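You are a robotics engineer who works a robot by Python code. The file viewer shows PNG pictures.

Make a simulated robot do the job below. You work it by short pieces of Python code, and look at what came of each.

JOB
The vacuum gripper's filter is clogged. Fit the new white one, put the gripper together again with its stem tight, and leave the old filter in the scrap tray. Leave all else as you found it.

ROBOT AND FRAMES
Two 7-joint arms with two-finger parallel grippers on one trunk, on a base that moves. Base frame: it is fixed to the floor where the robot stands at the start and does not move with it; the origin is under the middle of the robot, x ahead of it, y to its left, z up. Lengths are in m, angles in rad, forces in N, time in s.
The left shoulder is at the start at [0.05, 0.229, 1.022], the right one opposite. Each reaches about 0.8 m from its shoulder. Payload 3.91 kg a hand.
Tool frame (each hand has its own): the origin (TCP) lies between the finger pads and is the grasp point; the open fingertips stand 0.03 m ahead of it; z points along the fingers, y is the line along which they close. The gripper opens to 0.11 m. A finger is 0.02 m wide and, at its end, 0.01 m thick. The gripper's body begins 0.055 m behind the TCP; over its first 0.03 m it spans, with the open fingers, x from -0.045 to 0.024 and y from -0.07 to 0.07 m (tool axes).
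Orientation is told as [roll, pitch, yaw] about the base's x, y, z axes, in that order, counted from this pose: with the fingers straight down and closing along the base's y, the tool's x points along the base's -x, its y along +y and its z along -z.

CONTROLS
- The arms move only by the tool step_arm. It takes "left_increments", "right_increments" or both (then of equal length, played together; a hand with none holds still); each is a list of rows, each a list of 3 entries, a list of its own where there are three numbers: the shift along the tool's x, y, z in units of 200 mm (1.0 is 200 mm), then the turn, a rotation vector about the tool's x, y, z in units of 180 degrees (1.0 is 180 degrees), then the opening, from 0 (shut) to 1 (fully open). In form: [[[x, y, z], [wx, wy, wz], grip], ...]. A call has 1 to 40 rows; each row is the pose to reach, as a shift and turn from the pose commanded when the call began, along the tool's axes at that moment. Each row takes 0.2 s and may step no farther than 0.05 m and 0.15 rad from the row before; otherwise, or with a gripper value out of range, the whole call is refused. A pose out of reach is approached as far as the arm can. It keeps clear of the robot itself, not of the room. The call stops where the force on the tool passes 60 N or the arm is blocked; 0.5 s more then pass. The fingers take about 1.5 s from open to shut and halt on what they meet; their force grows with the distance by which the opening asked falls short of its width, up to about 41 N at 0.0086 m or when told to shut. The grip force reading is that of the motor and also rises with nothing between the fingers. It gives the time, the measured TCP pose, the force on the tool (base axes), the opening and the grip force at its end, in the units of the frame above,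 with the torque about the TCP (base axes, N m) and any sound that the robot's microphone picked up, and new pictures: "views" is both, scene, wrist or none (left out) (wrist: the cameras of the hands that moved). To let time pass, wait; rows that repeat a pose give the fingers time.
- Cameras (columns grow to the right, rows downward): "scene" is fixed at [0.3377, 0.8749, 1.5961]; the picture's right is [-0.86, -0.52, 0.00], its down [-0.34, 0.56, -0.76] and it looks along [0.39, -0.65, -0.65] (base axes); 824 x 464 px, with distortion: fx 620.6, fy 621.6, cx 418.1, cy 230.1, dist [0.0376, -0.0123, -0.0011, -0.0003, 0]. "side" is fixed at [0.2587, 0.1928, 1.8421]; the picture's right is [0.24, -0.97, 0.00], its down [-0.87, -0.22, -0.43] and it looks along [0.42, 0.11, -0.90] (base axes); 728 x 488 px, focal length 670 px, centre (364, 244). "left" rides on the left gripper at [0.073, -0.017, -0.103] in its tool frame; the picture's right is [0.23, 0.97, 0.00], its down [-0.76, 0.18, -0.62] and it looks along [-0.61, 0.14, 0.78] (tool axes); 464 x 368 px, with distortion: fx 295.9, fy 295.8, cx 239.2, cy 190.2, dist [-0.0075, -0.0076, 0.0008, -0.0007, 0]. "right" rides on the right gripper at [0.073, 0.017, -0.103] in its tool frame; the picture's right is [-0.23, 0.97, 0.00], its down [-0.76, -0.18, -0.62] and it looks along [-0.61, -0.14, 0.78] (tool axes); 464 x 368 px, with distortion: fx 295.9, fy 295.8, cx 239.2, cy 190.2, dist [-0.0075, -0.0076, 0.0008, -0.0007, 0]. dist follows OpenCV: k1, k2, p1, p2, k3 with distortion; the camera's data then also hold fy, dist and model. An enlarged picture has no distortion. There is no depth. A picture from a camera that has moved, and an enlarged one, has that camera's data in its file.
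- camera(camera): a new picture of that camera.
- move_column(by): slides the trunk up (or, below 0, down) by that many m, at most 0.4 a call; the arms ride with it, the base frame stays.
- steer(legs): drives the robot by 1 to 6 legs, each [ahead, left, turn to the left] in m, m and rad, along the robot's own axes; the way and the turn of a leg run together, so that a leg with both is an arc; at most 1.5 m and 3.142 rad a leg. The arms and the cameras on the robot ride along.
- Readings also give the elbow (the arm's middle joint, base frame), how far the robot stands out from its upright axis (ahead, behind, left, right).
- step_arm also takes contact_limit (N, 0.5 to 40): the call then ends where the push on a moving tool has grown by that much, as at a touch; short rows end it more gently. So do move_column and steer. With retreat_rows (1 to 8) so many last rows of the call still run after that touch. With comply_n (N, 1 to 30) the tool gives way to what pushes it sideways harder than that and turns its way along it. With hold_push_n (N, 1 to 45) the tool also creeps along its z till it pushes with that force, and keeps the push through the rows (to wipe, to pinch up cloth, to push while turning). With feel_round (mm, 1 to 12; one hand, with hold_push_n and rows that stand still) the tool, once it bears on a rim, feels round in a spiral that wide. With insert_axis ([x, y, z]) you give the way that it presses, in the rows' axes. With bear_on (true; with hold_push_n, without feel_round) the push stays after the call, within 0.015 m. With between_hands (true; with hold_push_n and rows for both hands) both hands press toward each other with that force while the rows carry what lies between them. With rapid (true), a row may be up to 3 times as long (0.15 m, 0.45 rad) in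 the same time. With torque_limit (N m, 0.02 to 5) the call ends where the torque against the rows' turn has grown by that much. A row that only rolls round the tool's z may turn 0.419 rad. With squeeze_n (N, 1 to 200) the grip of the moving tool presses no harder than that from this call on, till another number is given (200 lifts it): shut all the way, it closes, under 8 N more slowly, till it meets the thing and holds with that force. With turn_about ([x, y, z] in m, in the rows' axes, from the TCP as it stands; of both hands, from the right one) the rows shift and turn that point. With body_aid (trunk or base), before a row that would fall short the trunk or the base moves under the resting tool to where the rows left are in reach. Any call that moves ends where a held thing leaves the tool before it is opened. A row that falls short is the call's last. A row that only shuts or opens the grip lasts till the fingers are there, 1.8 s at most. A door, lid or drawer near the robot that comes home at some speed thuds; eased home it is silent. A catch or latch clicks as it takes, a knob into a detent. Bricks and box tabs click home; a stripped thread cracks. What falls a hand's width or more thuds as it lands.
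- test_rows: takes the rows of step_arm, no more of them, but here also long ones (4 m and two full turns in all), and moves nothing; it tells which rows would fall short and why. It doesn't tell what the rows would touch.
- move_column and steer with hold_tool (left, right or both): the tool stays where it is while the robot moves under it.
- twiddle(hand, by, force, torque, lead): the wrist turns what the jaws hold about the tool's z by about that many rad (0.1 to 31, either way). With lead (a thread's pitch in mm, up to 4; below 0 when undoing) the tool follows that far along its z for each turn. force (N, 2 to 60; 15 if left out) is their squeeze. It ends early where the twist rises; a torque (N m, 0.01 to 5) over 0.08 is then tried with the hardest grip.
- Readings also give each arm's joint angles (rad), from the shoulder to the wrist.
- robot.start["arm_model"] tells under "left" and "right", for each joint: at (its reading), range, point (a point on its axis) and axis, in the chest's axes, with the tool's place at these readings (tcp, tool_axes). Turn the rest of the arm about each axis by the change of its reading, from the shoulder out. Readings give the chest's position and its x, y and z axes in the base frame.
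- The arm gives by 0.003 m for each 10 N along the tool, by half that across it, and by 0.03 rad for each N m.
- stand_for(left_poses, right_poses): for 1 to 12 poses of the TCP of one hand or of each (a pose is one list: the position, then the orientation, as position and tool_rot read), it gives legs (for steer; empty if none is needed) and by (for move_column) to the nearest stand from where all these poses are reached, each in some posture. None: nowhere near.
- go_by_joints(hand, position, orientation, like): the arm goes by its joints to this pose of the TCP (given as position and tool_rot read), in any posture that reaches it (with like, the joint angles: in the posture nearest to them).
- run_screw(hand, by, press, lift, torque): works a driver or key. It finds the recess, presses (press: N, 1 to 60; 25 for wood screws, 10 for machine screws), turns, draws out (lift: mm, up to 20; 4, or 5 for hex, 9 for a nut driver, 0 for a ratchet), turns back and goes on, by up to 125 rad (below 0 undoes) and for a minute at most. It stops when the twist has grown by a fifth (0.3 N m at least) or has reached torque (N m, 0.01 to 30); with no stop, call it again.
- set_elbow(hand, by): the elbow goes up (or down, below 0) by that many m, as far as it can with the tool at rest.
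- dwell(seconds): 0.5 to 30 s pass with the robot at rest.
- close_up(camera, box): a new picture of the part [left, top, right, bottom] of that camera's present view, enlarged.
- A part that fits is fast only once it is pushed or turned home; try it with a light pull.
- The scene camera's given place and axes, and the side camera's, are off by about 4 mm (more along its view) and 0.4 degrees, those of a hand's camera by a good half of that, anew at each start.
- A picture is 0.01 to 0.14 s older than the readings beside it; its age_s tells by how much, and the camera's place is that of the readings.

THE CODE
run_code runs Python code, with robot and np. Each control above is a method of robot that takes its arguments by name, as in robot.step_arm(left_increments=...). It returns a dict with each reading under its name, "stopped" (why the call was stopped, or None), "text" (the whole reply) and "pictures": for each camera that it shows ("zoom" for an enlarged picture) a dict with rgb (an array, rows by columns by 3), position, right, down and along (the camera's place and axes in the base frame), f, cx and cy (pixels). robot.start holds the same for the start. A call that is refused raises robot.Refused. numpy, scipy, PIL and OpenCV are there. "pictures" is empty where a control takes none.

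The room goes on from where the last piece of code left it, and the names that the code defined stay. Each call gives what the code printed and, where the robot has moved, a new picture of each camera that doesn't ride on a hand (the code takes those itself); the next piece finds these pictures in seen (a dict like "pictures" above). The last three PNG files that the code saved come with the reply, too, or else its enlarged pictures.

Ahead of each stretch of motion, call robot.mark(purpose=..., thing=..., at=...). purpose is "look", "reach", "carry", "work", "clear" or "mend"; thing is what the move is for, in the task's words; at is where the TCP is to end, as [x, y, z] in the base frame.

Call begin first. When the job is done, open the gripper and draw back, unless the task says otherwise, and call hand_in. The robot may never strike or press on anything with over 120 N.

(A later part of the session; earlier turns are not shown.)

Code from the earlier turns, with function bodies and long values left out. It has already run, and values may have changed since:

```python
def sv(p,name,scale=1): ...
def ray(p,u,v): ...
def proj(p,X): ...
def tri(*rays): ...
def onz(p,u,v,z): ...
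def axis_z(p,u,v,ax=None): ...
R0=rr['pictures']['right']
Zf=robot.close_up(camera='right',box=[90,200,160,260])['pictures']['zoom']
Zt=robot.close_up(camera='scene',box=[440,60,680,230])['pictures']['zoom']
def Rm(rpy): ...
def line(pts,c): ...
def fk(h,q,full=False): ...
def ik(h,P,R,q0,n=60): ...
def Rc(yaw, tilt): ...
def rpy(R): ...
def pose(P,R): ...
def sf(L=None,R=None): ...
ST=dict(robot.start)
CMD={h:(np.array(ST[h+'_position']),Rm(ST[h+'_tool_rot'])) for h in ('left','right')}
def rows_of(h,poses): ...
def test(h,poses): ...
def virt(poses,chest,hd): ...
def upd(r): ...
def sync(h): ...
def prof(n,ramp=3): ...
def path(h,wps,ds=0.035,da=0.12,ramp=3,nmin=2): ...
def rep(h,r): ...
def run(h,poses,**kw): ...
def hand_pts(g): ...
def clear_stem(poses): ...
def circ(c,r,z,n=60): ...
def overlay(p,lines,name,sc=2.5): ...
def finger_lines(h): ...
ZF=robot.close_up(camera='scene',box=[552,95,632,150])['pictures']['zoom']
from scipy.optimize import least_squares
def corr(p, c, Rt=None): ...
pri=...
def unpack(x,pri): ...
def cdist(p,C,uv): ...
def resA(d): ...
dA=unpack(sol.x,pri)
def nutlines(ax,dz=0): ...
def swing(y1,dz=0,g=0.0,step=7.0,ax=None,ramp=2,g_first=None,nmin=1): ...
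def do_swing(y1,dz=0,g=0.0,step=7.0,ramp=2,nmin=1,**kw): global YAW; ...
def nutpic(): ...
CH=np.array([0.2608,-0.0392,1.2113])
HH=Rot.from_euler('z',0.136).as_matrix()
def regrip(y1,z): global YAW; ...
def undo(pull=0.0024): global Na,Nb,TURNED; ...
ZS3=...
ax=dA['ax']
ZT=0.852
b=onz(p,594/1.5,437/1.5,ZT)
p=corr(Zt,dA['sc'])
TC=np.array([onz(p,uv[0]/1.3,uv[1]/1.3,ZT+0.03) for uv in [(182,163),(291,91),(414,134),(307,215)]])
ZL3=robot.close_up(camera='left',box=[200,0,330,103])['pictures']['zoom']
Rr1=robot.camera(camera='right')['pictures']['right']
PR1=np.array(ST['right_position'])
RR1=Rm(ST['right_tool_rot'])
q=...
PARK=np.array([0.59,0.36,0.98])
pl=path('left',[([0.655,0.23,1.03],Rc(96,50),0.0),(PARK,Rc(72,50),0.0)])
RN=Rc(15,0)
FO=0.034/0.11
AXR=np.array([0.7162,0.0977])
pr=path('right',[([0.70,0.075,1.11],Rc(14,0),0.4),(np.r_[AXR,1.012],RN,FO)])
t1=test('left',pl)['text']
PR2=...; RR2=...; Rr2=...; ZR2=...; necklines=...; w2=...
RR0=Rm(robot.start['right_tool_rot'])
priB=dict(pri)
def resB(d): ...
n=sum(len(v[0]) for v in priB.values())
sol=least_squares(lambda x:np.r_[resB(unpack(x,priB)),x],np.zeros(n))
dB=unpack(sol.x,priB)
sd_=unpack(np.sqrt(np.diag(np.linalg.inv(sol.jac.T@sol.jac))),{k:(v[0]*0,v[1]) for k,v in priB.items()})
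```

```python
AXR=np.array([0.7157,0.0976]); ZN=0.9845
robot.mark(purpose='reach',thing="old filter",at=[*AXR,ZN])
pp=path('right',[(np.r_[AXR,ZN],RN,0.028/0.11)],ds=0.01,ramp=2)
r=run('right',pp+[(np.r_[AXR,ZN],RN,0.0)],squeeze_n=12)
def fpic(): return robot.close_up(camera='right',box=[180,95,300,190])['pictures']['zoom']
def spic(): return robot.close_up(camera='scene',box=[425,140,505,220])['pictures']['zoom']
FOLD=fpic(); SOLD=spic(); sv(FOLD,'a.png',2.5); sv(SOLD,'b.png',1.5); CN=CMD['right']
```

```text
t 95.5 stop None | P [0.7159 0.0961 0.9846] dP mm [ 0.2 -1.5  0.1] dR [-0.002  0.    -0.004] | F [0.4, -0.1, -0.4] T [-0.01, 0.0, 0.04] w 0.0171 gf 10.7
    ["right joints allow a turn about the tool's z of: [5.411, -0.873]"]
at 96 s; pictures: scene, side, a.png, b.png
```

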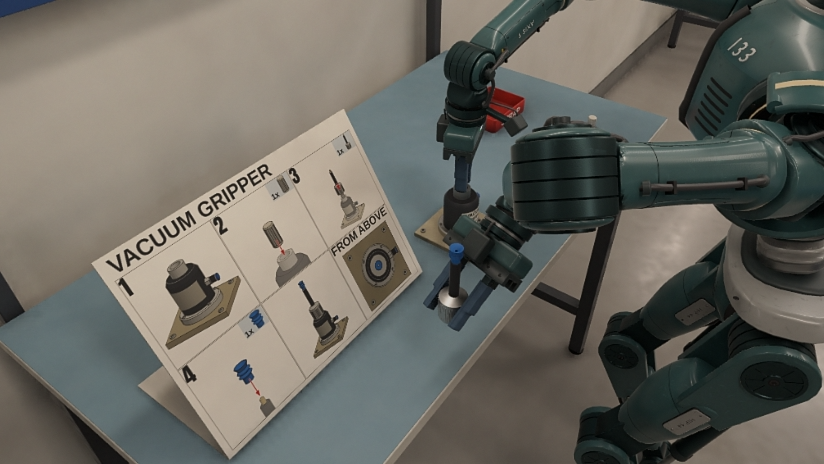

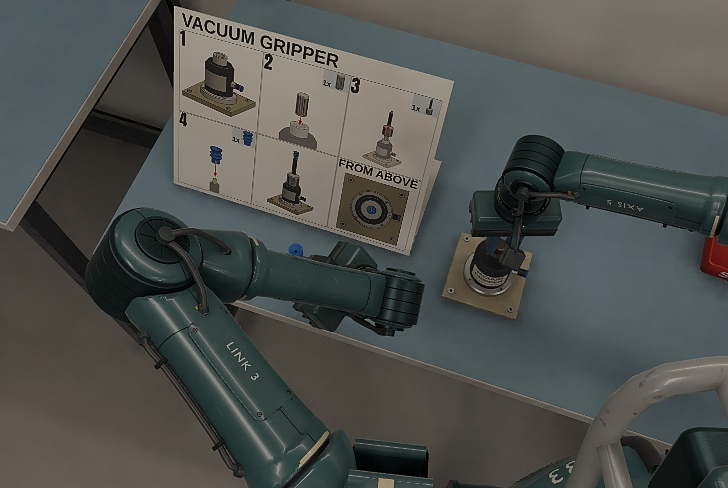

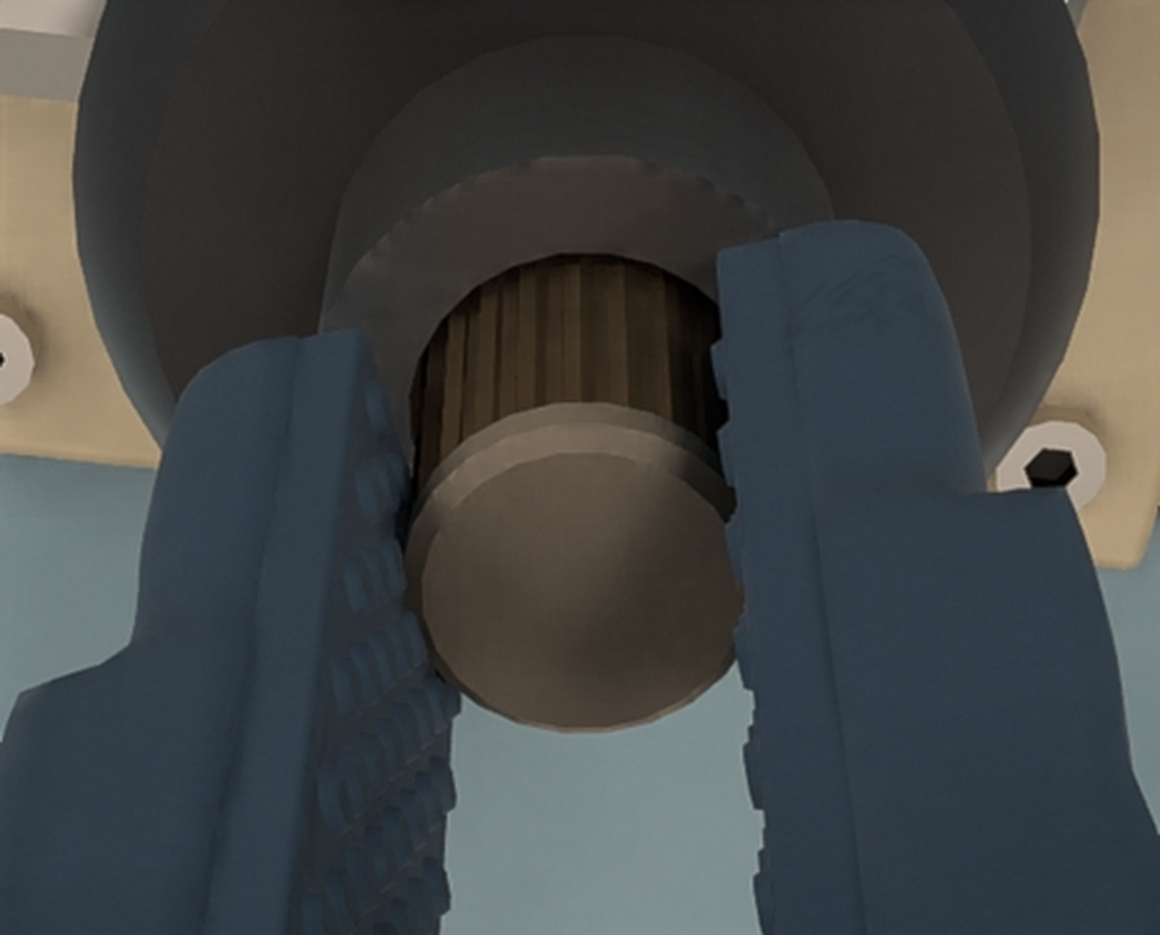

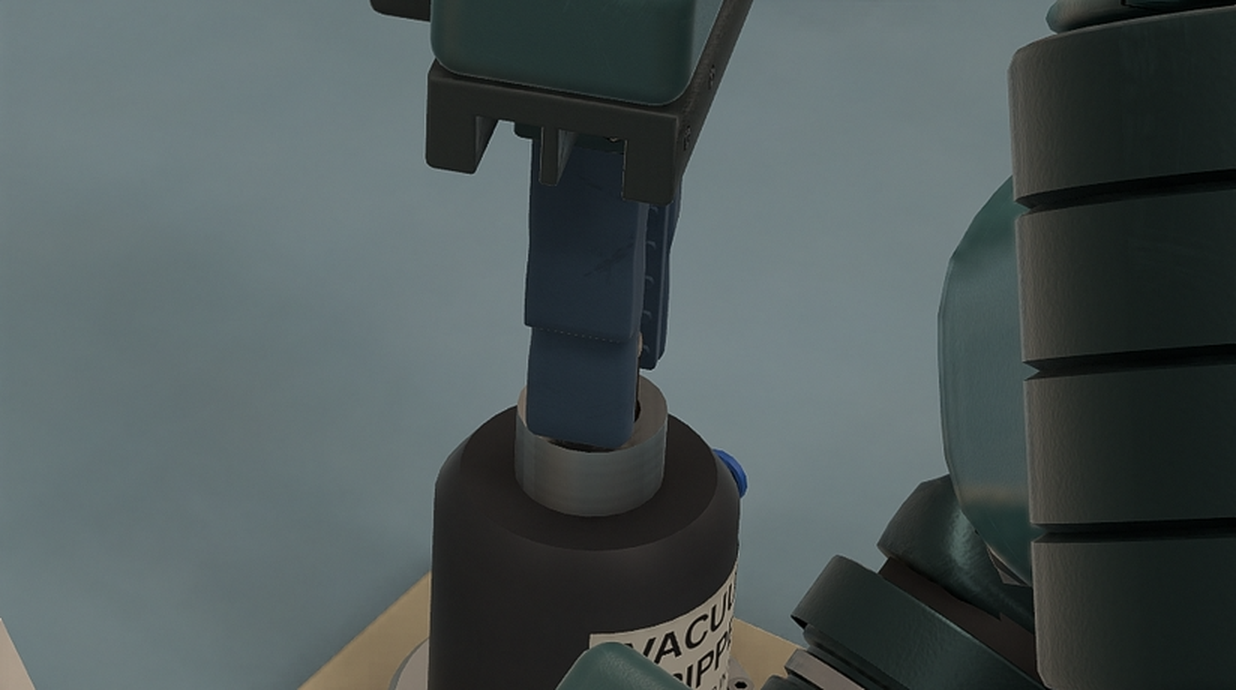

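```python
robot.mark(purpose='carry',thing="old filter",at=[0.845,-0.305,0.905])
r=run('right',[(np.r_[AXR,ZN+d],RN,0.0) for d in (0.002,0.005,0.01,0.015,0.02,0.023)],contact_limit=12)
FOLD2=fpic(); SOLD2=spic(); sv(FOLD2,'a.png',2.5); sv(SOLD2,'b.png',1.5)
```

```text
t 97.1 stop None | P [0.7145 0.0981 1.0092] dP mm [-1.2  0.5  1.7] dR [-0.002  0.    -0.004] | F [0.0, -0.2, -0.8] T [0.03, -0.03, 0.0] w 0.0171 gf 10.4
    ["right joints allow a turn about the tool's z of: [5.411, -0.873]"]
at 97 s; pictures: scene, side, a.png, b.png
```

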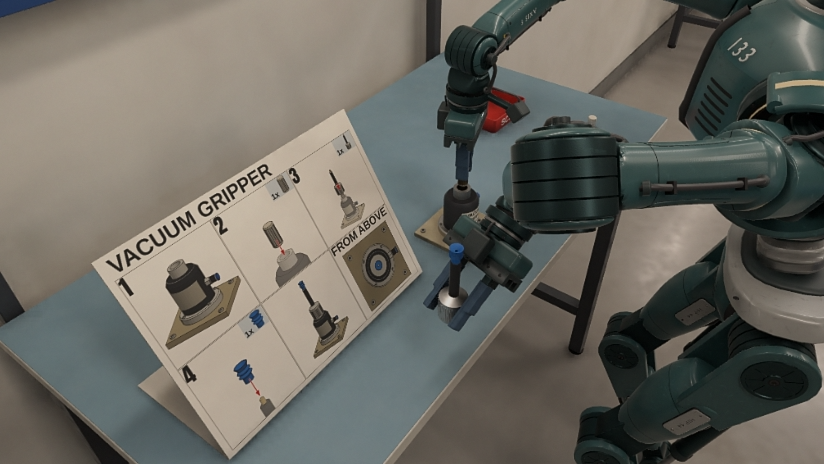

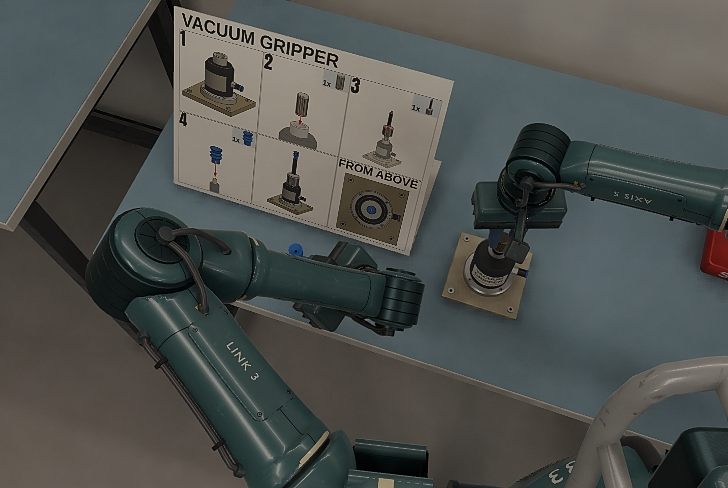

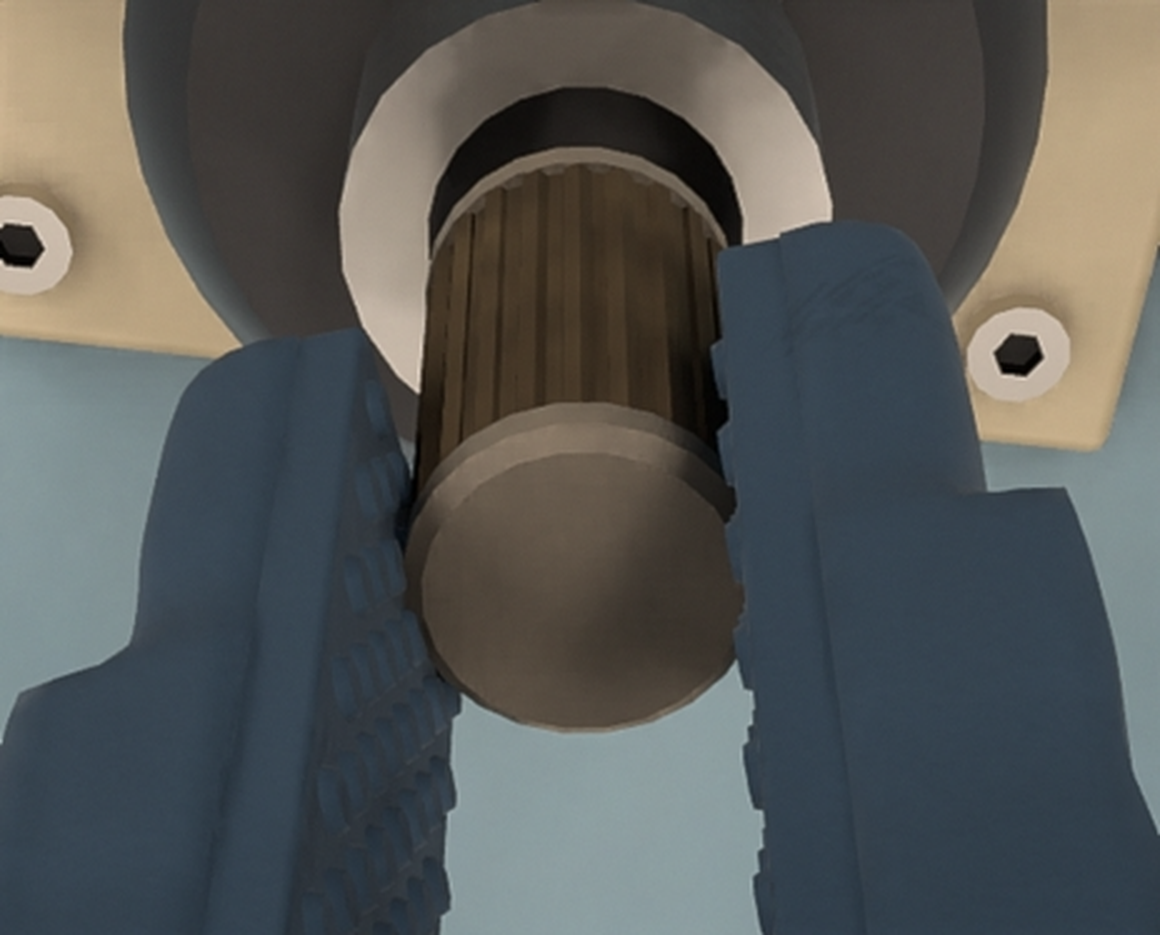

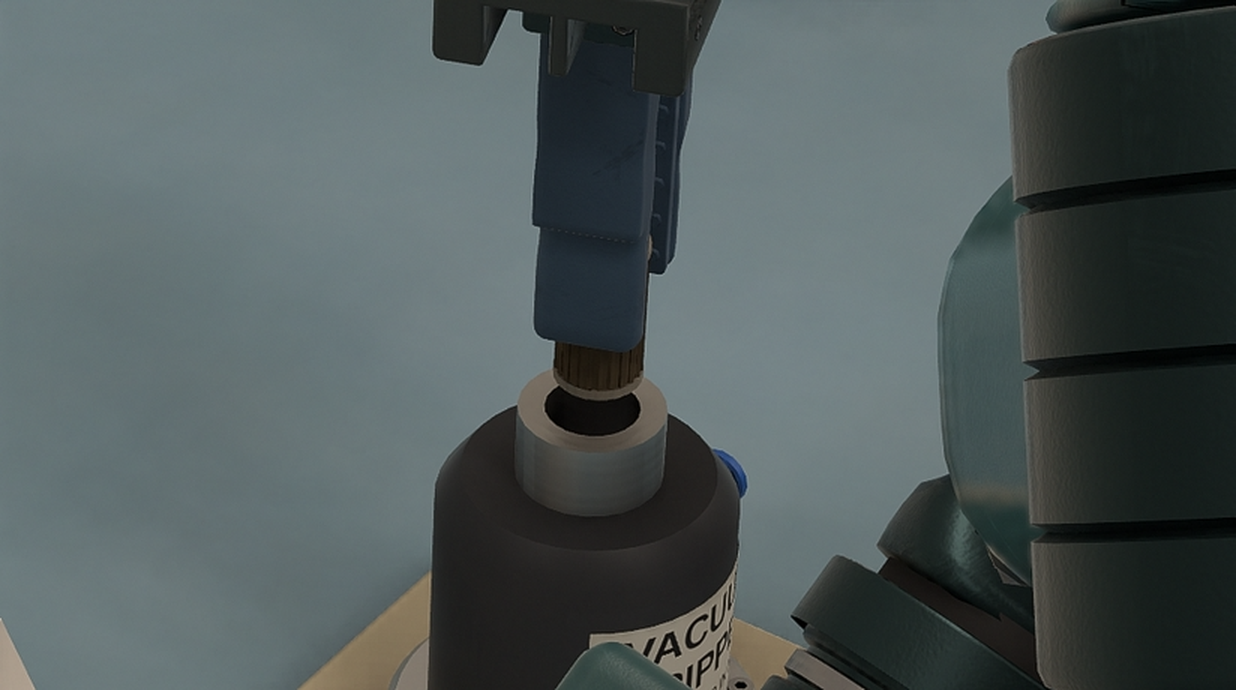

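```python
RT=Rc(0,0); PT=np.array([0.845,-0.305,0.9042])
pp=path('right',[([0.728,0.06,1.02],Rc(14,0),0.0),([0.835,-0.275,0.975],Rc(1,0),0.0),(PT+[0,0,0.014],RT,0.0)])+[(PT+[0,0,d],RT,0.0) for d in (0.007,0.003,0.0)]
t=test('right',pp)['text']; print(t,len(pp))
if 'every' in t:
    robot.mark(purpose='carry',thing="old filter",at=PT.tolist())
    r=run('right',pp,views='wrist'); sv(r['pictures']['right'],'a.png',2)
    sv(robot.close_up(camera='scene',box=[450,70,540,140])['pictures']['zoom'],'b.png',1.3)
```

```text
every row is in reach 19
t 101.2 stop None | P [ 0.8435 -0.3044  0.9061] dP mm [-1.5  0.6  1.9] dR [-0.003 -0.     0.003] | F [0.2, -0.4, 0.4] T [0.02, 0.01, 0.01] w 0.0171 gf 10.3
    ["right joints allow a turn about the tool's z of: [5.585, -0.349]"]
at 101 s; pictures: scene, side, a.png, b.png
```

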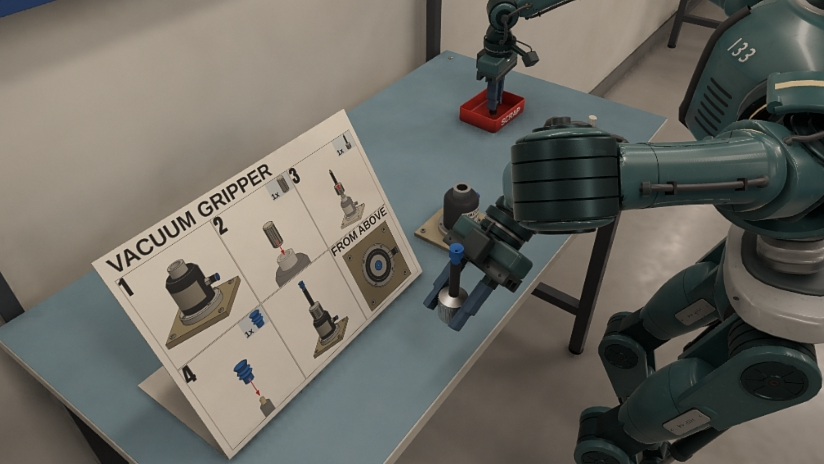

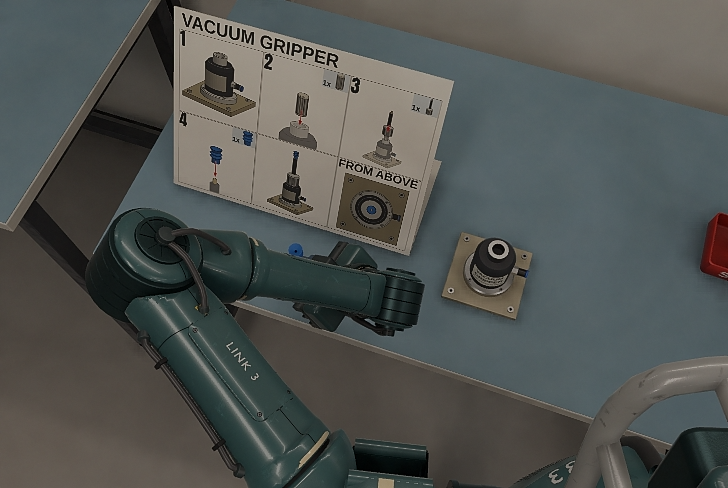

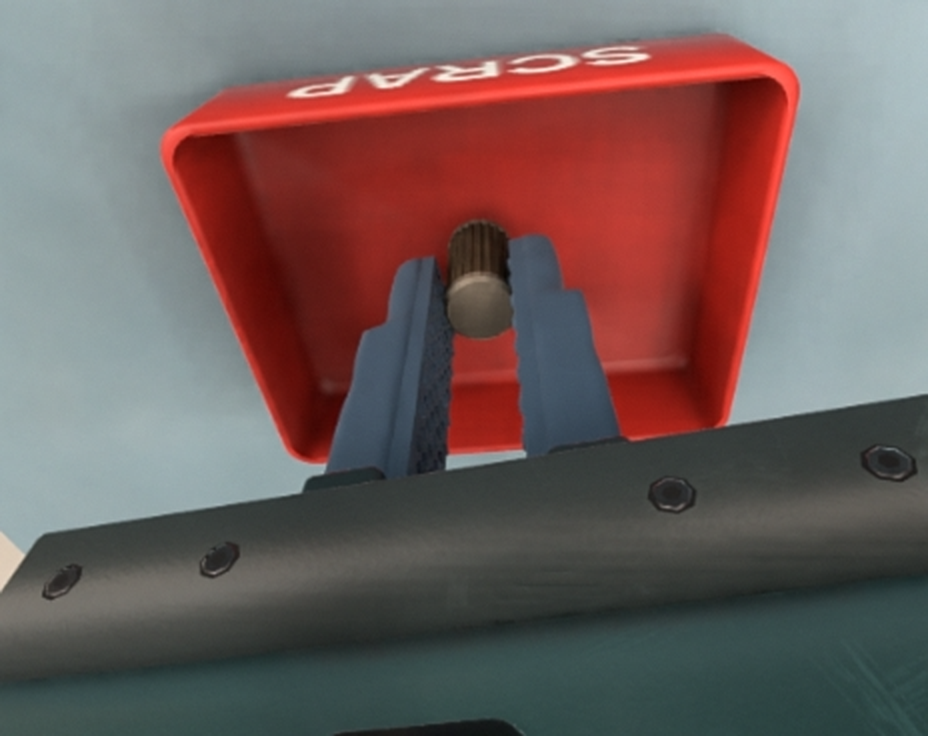

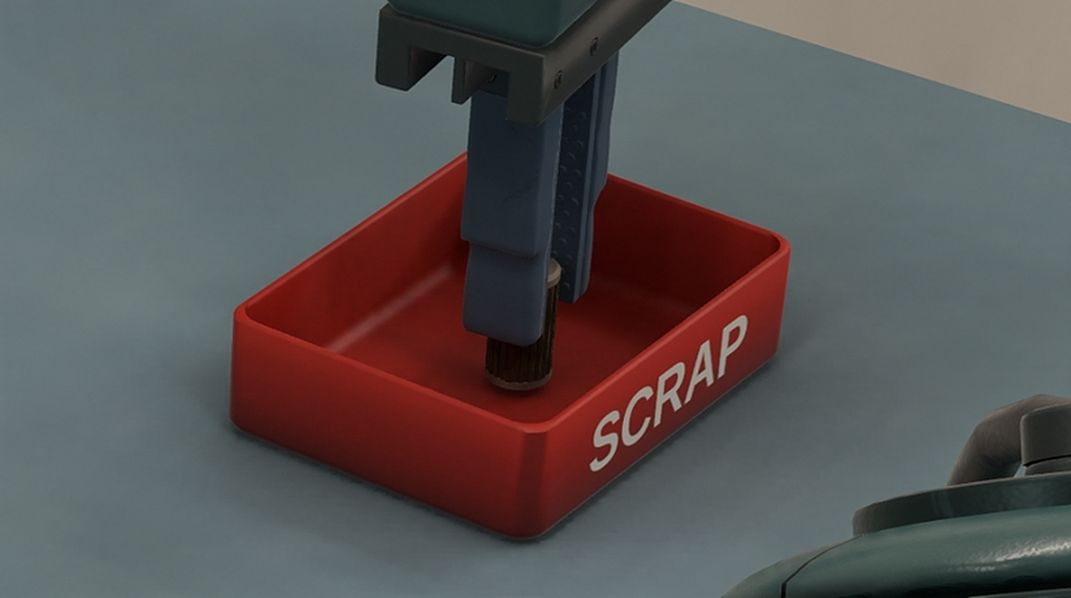

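```python
NF=np.array([0.6305,-0.3575]); ZF0=0.8854+0.0159-0.0005
P1=PT-[0,0,0.002]
robot.mark(purpose='carry',thing="old filter",at=P1.tolist())
r=run('right',[(P1,RT,0.0),(P1,RT,FO)])
pp=path('right',[(P1+[0,0,0.035],RT,FO),([0.80,-0.316,0.965],RT,FO),([0.65,-0.353,0.96],RT,FO),(np.r_[NF,ZF0+0.0275],RT,FO)])
t=test('right',pp+[(np.r_[NF,ZF0],RT,FO)])['text']; print(t,len(pp))
if 'every' in t:
    robot.mark(purpose='reach',thing="new white filter",at=[*NF,ZF0])
    r=run('right',pp); PR3=np.array(ST['right_position']);RR3=Rm(ST['right_tool_rot']); print(r['right_joint angles'])
    ZR3=robot.close_up(camera='right',box=[150,40,330,183])['pictures']['zoom']
    overlay(corr(ZR3,dB['rc'],RR3),[(circ(PR3[:2],.009,.8844),'red'),(circ(PR3[:2],.009,.8535),'red')],'a.png')
    sv(robot.close_up(camera='scene',box=[552,80,632,150])['pictures']['zoom'],'b.png',1.3)
```

```text
t 101.9 stop None | P [ 0.8449 -0.3043  0.9035] dP mm [-0.1  0.7  1.3] dR [-0.003 -0.     0.003] | F [0.5, 0.4, 0.0] T [-0.03, 0.02, -0.01] w 0.0339 gf 0.0
    ["right joints allow a turn about the tool's z of: [5.585, -0.349]"]
every row is in reach 11
t 104.5 stop None | P [ 0.6294 -0.3583  0.9281] dP mm [-1.1 -0.8 -0.2] dR [-0.003 -0.002  0.003] | F [-0.4, 0.1, -0.6] T [-0.03, 0.01, 0.01] w 0.0339 gf 0.0
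    ["right joints allow a turn about the tool's z of: [5.236, -0.698]"]
[1.836, 1.492, -2.183, 2.18, -1.761, 1.278, -2.299]
at 105 s; pictures: scene, side, a.png, b.png
```

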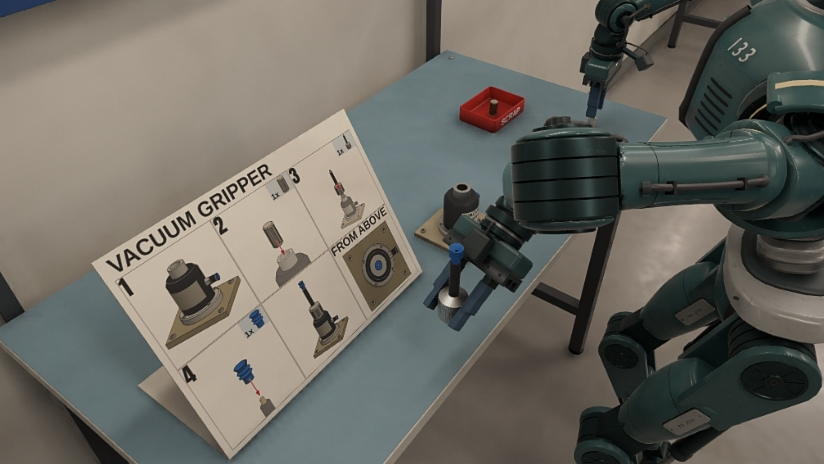

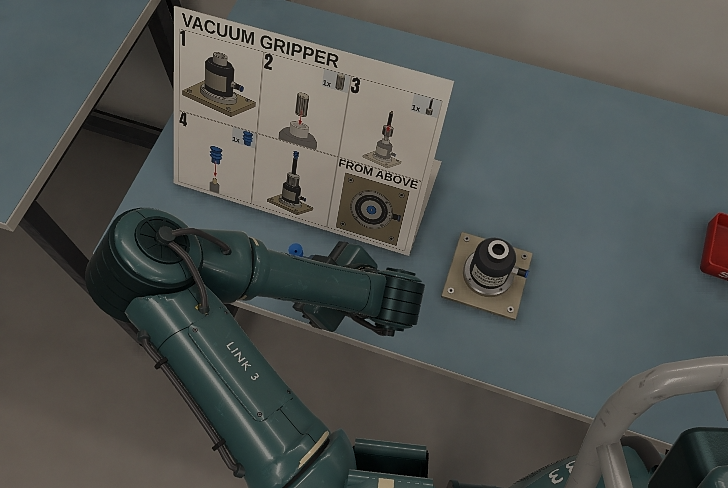

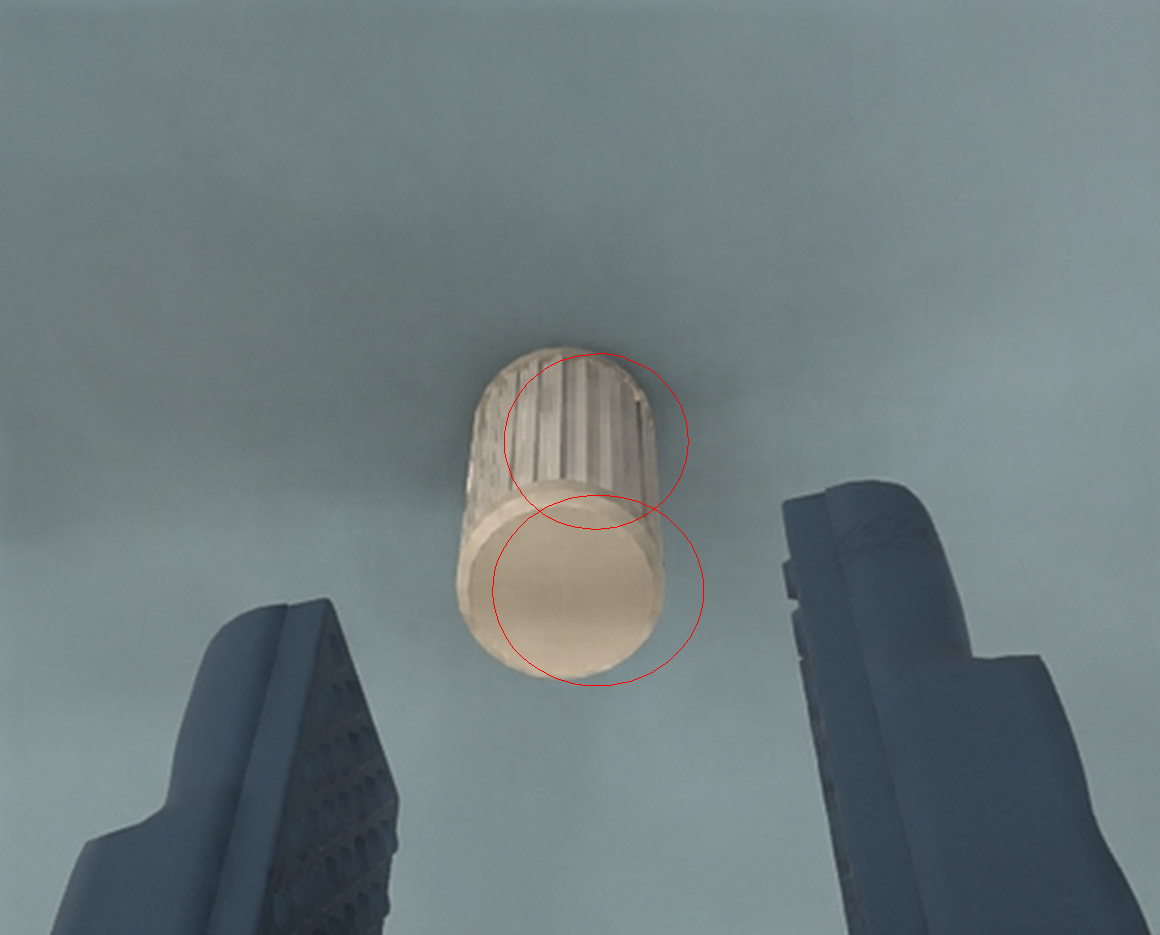

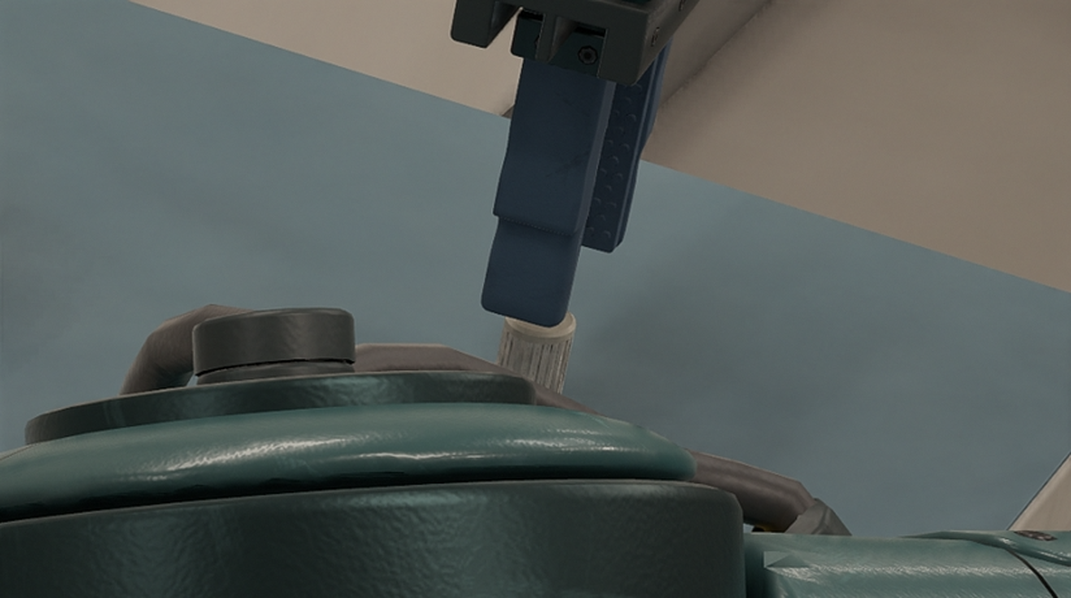

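```python
def toolcam(p,P,R):
    q=dict(p); q['position']=R.T@(np.array(p['position'])-P)
    for k in ('right','down','along'): q[k]=R.T@np.array(p[k])
    return q
print(toolcam(ZR2,PR2,RR2)['position'],toolcam(ZR3,PR3,RR3)['position'],toolcam(Rr2,PR2,RR2)['position'])
tc=toolcam(Rr2,PR2,RR2)
def rtool(z):
    q=dict(z)
    for k in ('position','right','down','along'): q[k]=tc[k]
    return corr(q,dB['rc'])
a_=onz(rtool(ZR2),579/2.5,577/2.5,0.0435); b_=onz(rtool(ZR3),561/2.5,592/2.5,0.0432); c_=onz(rtool(FOLD),582/2.5,588/2.5,0.016)
print(a_,b_,c_)
d_=RT@np.r_[(b_-c_)[:2],0]; print(d_)
NF2=NF+d_[:2]
robot.mark(purpose='reach',thing="new white filter",at=[*NF2,ZF0])
pp=path('right',[(np.r_[NF2,ZF0+0.016],RT,FO),(np.r_[NF2,ZF0],RT,0.028/0.11)],ds=0.01,ramp=2)
r=run('right',pp+[(np.r_[NF2,ZF0],RT,0.0)],squeeze_n=12)
FNEW=fpic(); sv(FNEW,'a.png',2.5)
```

```text
[ 0.0739  0.0184 -0.1037] [ 0.0736  0.0172 -0.1021] [ 0.0739  0.0184 -0.1037]
[0.0008 0.0002 0.0435] [-0.0001 -0.0016  0.0432] [0.0009 0.0002 0.016 ]
[ 0.001  -0.0019  0.    ]
t 106.7 stop None | P [ 0.6315 -0.3598  0.901 ] dP mm [ 0.  -0.4  0.2] dR [-0.003 -0.     0.002] | F [0.0, -0.8, 0.4] T [0.01, 0.03, 0.05] w 0.0167 gf 10.4
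    ["right joints allow a turn about the tool's z of: [5.236, -0.698]"]
at 107 s; pictures: scene, side, a.png
```

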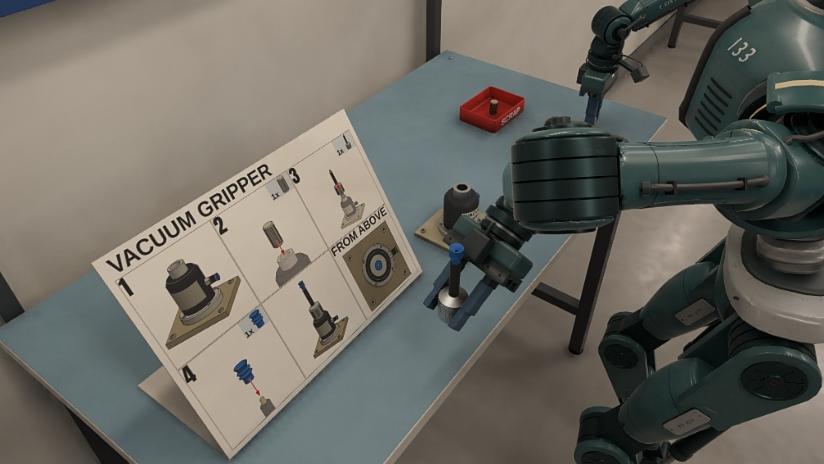

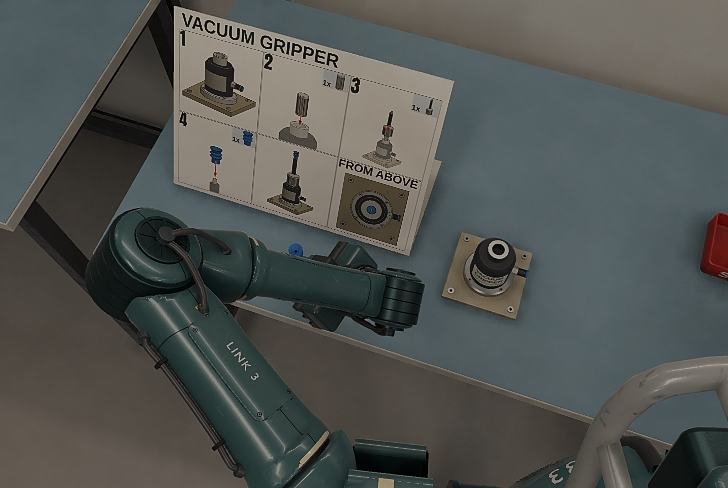

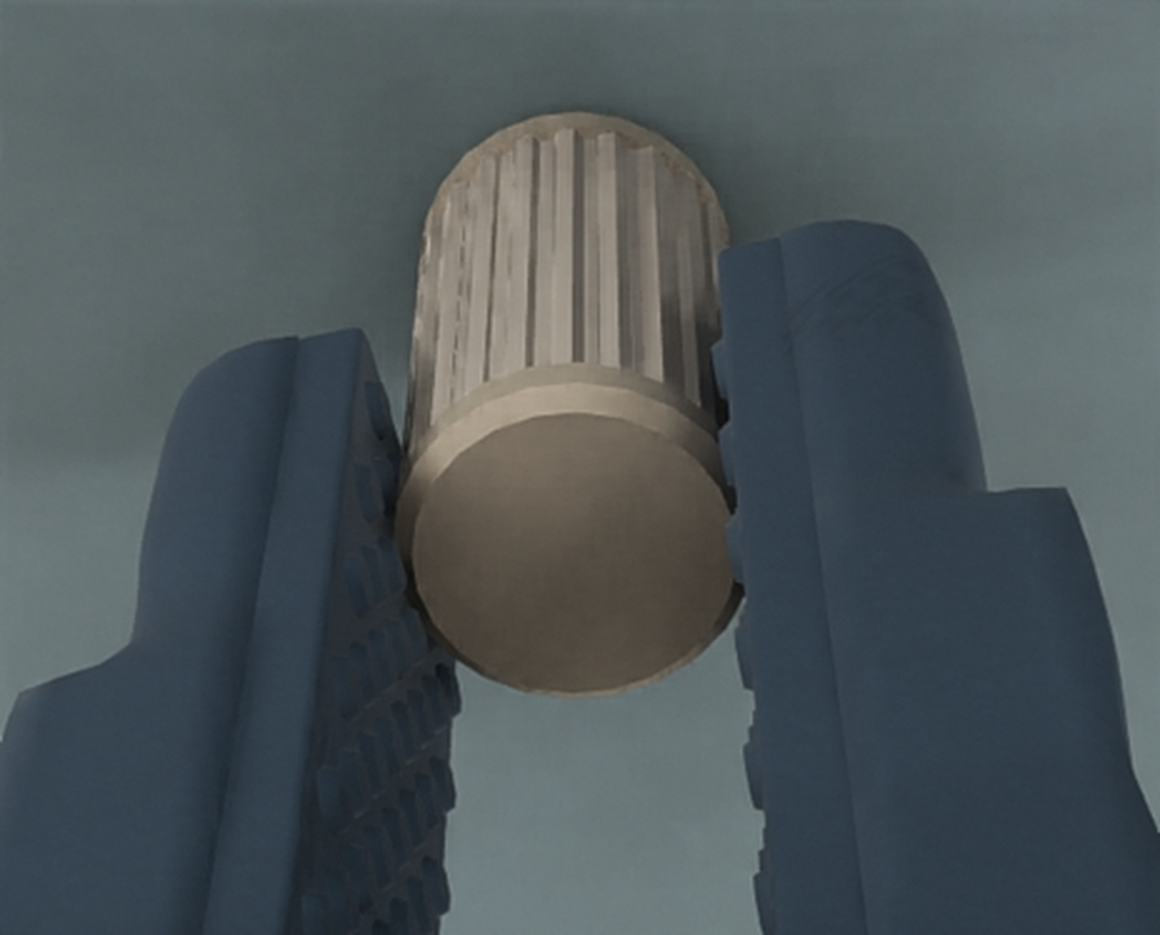

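```python
e_=onz(rtool(FNEW),574/2.5,550/2.5,0.0165); print(e_)
AXN=AXR-(RN@np.r_[(e_-c_)[:2],0])[:2]; print(AXN)
pp=path('right',[(np.r_[NF2+[0.002,0.008],0.94],Rc(1,0),0.0),([0.675,-0.13,1.02],Rc(8,0),0.0),(np.r_[AXN-[0.003,0.02],1.028],RN,0.0),(np.r_[AXN,ZN+0.022],RN,0.0)])
t=test('right',pp)['text']; print(t,len(pp))
if 'every' in t:
    robot.mark(purpose='carry',thing="new white filter",at=[*AXN,ZN])
    r=run('right',pp)
    FNEW2=fpic(); SNEW2=spic(); sv(FNEW2,'a.png',2.5); sv(SNEW2,'b.png',1.5)
    sv(np.hstack([SOLD2['rgb'][190:350,320:480],SNEW2['rgb'][190:350,320:480]]),'c.png',4)
```

```text
[0.0028 0.0003 0.0165]
[0.7176 0.0981]
every row is in reach 17
t 110.5 stop None | P [0.7172 0.0993 1.005 ] dP mm [-0.4  1.2 -1.5] dR [-0.003 -0.001 -0.001] | F [-1.0, 0.7, 0.6] T [-0.01, -0.01, 0.05] w 0.0169 gf 10.4
    ["right joints allow a turn about the tool's z of: [5.411, -0.873]"]
at 111 s; pictures: scene, side, a.png, b.png, c.png
```

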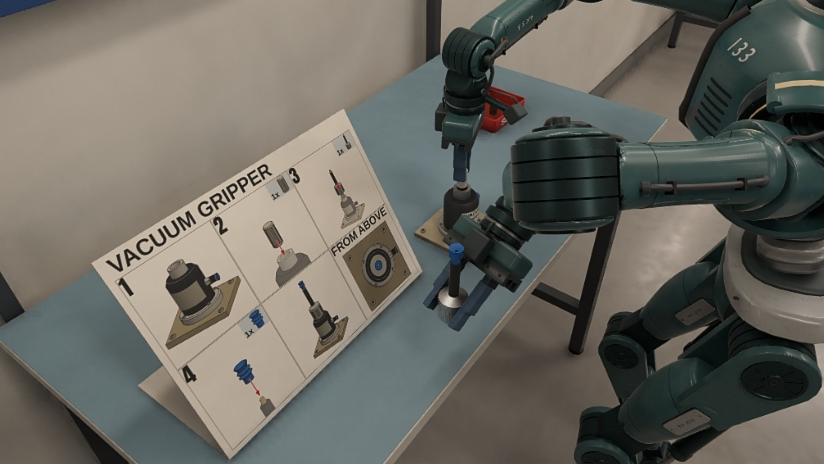

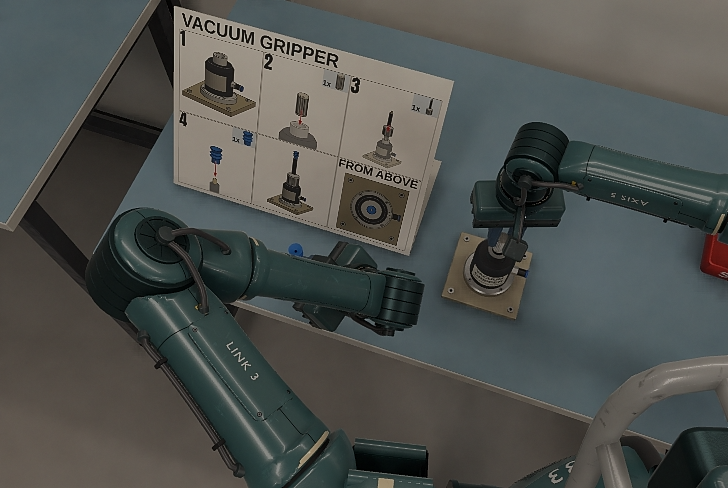

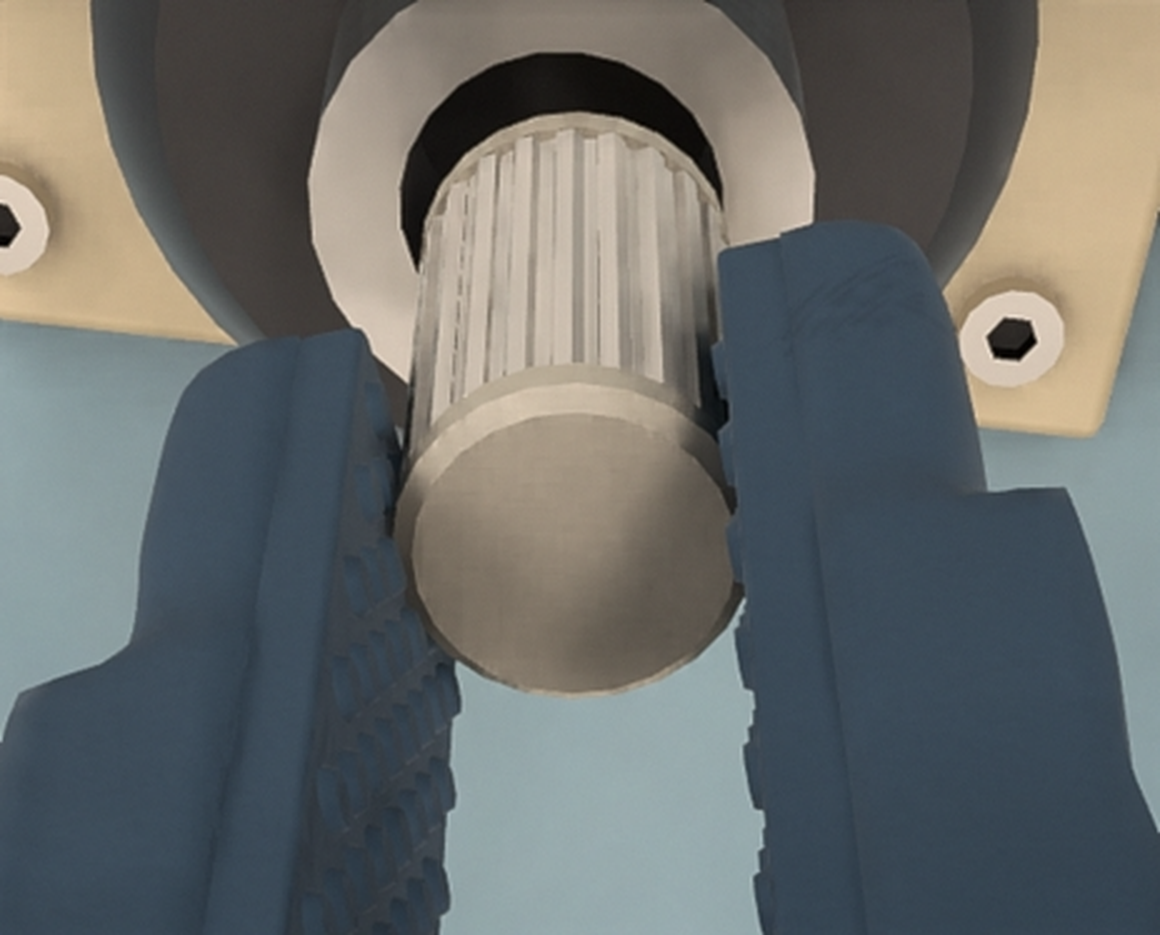

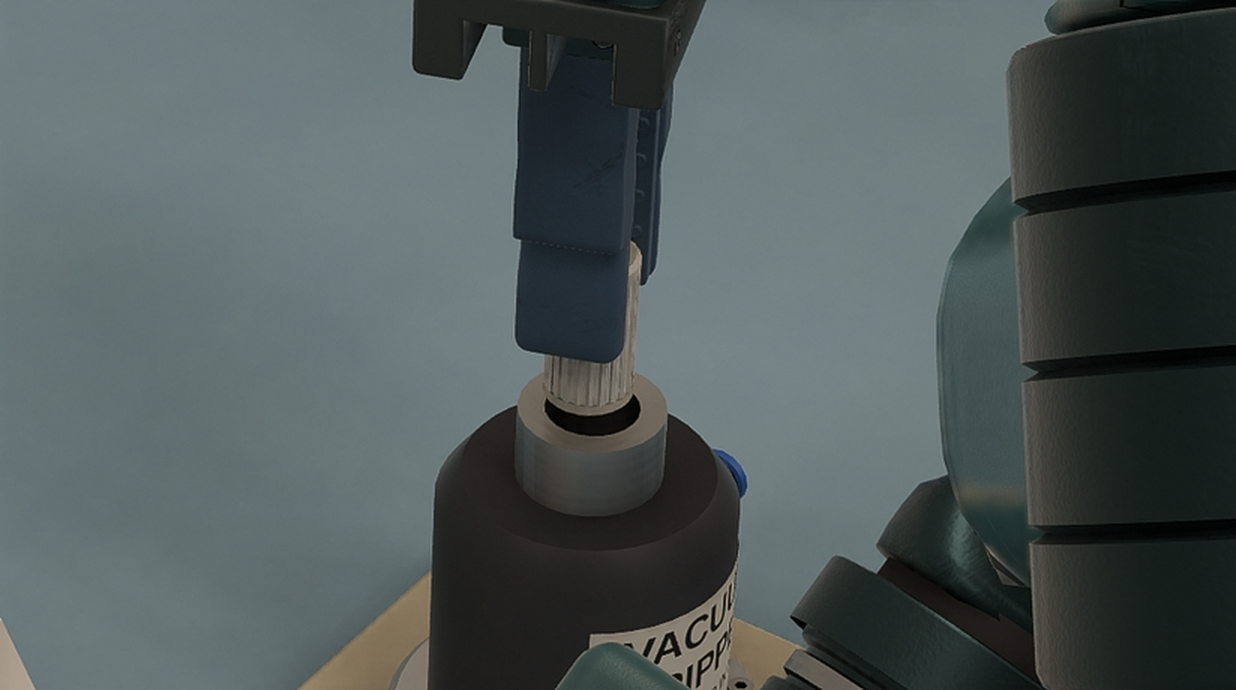

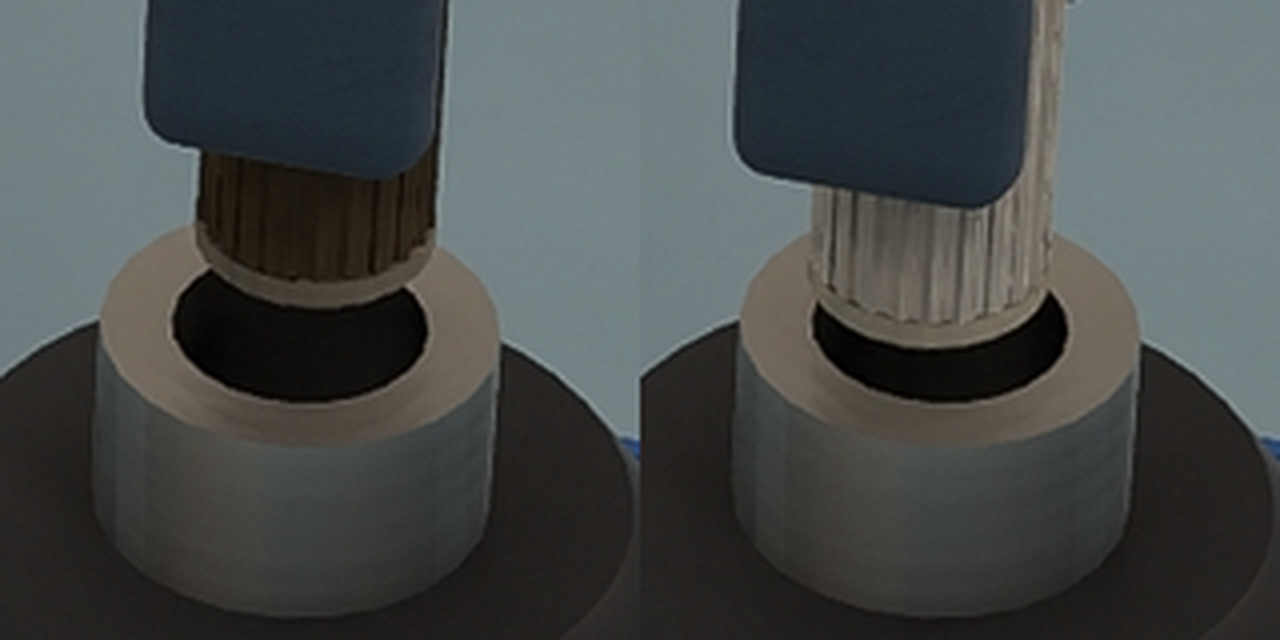

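```python
AXN2=AXN+[-0.0008,-0.0008]
robot.mark(purpose='carry',thing="new white filter",at=[*AXN2,ZN])
r=run('right',[(np.r_[AXN2,ZN+d],RN,0.0) for d in (0.0205,0.018,0.0155,0.013,0.009,0.005,0.002,0.0005,-0.0005,-0.0012)],contact_limit=4)
print(r['text'])
FNEW3=fpic(); SNEW3=spic(); sv(FNEW3,'a.png',2.5)
sv(np.hstack([SOLD['rgb'][190:350,320:480],SNEW3['rgb'][190:350,320:480]]),'c.png',4)
```

```text
t 112.9 stop stopped in row 9 (right hand): the force on the tool changed by as much as was asked; the commanded pose now lies on the row's line, as far along as the tool got | P [0.7165 0.0969 0.9867] dP mm [0. 0. 0.] dR [0. 0. 0.] | F [0.0, -0.1, 0.7] T [0.0, -0.01, 0.02] w 0.0169 gf 10.5
    ["right joints allow a turn about the tool's z of: [5.411, -0.873]", "stopped in row 9 (right hand): the force on the tool changed by as much as was asked; the commanded pose now lies on the row's line, as far along as the tool got"]
time_s: 112.9
left_position: [0.5903, 0.3592, 0.9792]
left_tool_rot: [-0.007, -0.873, 1.262]
left_ft_force: [0.2, 0.3, -1.2]
left_ft_torque: [-0.02, 0.01, 0.01]
left_width: 0.0392
left_grip_force: 32.2
left_joint angles: [1.993, 0.836, -2.501, 2.293, -2.244, 1.684, -0.497]
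left_elbow: [0.4511, 0.4409, 1.2817]
right_position: [0.7165, 0.0969, 0.9867]
right_tool_rot: [-0.001, -0.001, 0.261]
right_ft_force: [0.0, -0.1, 0.7]
right_ft_torque: [0.0, -0.01, 0.02]
right_width: 0.0169
right_grip_force: 10.5
right_joint angles: [1.676, -0.035, -1.829, 1.246, -1.388, 1.36, -2.018]
right_elbow: [0.6411, -0.1857, 1.2328]
right joints allow a turn about the tool's z of: [5.411, -0.873]
trunk travel left (down, up): [-0.429, 0.074]
robot x, y, heading: [0.2614, -0.0383, 0.138]
stands out: [0.517, 0.295, 0.522, 0.295]
chest position: [0.2603, -0.0388, 1.2085]
chest axes: [[0.9907, 0.136, 0.0], [-0.136, 0.9907, 0.0], [0.0, 0.0, 1.0]]
stopped in row 9 (right hand): the force on the tool changed by as much as was asked; the commanded pose now lies on the row's line, as far along as the tool got
at 113 s; pictures: scene, side, a.png, c.png
```

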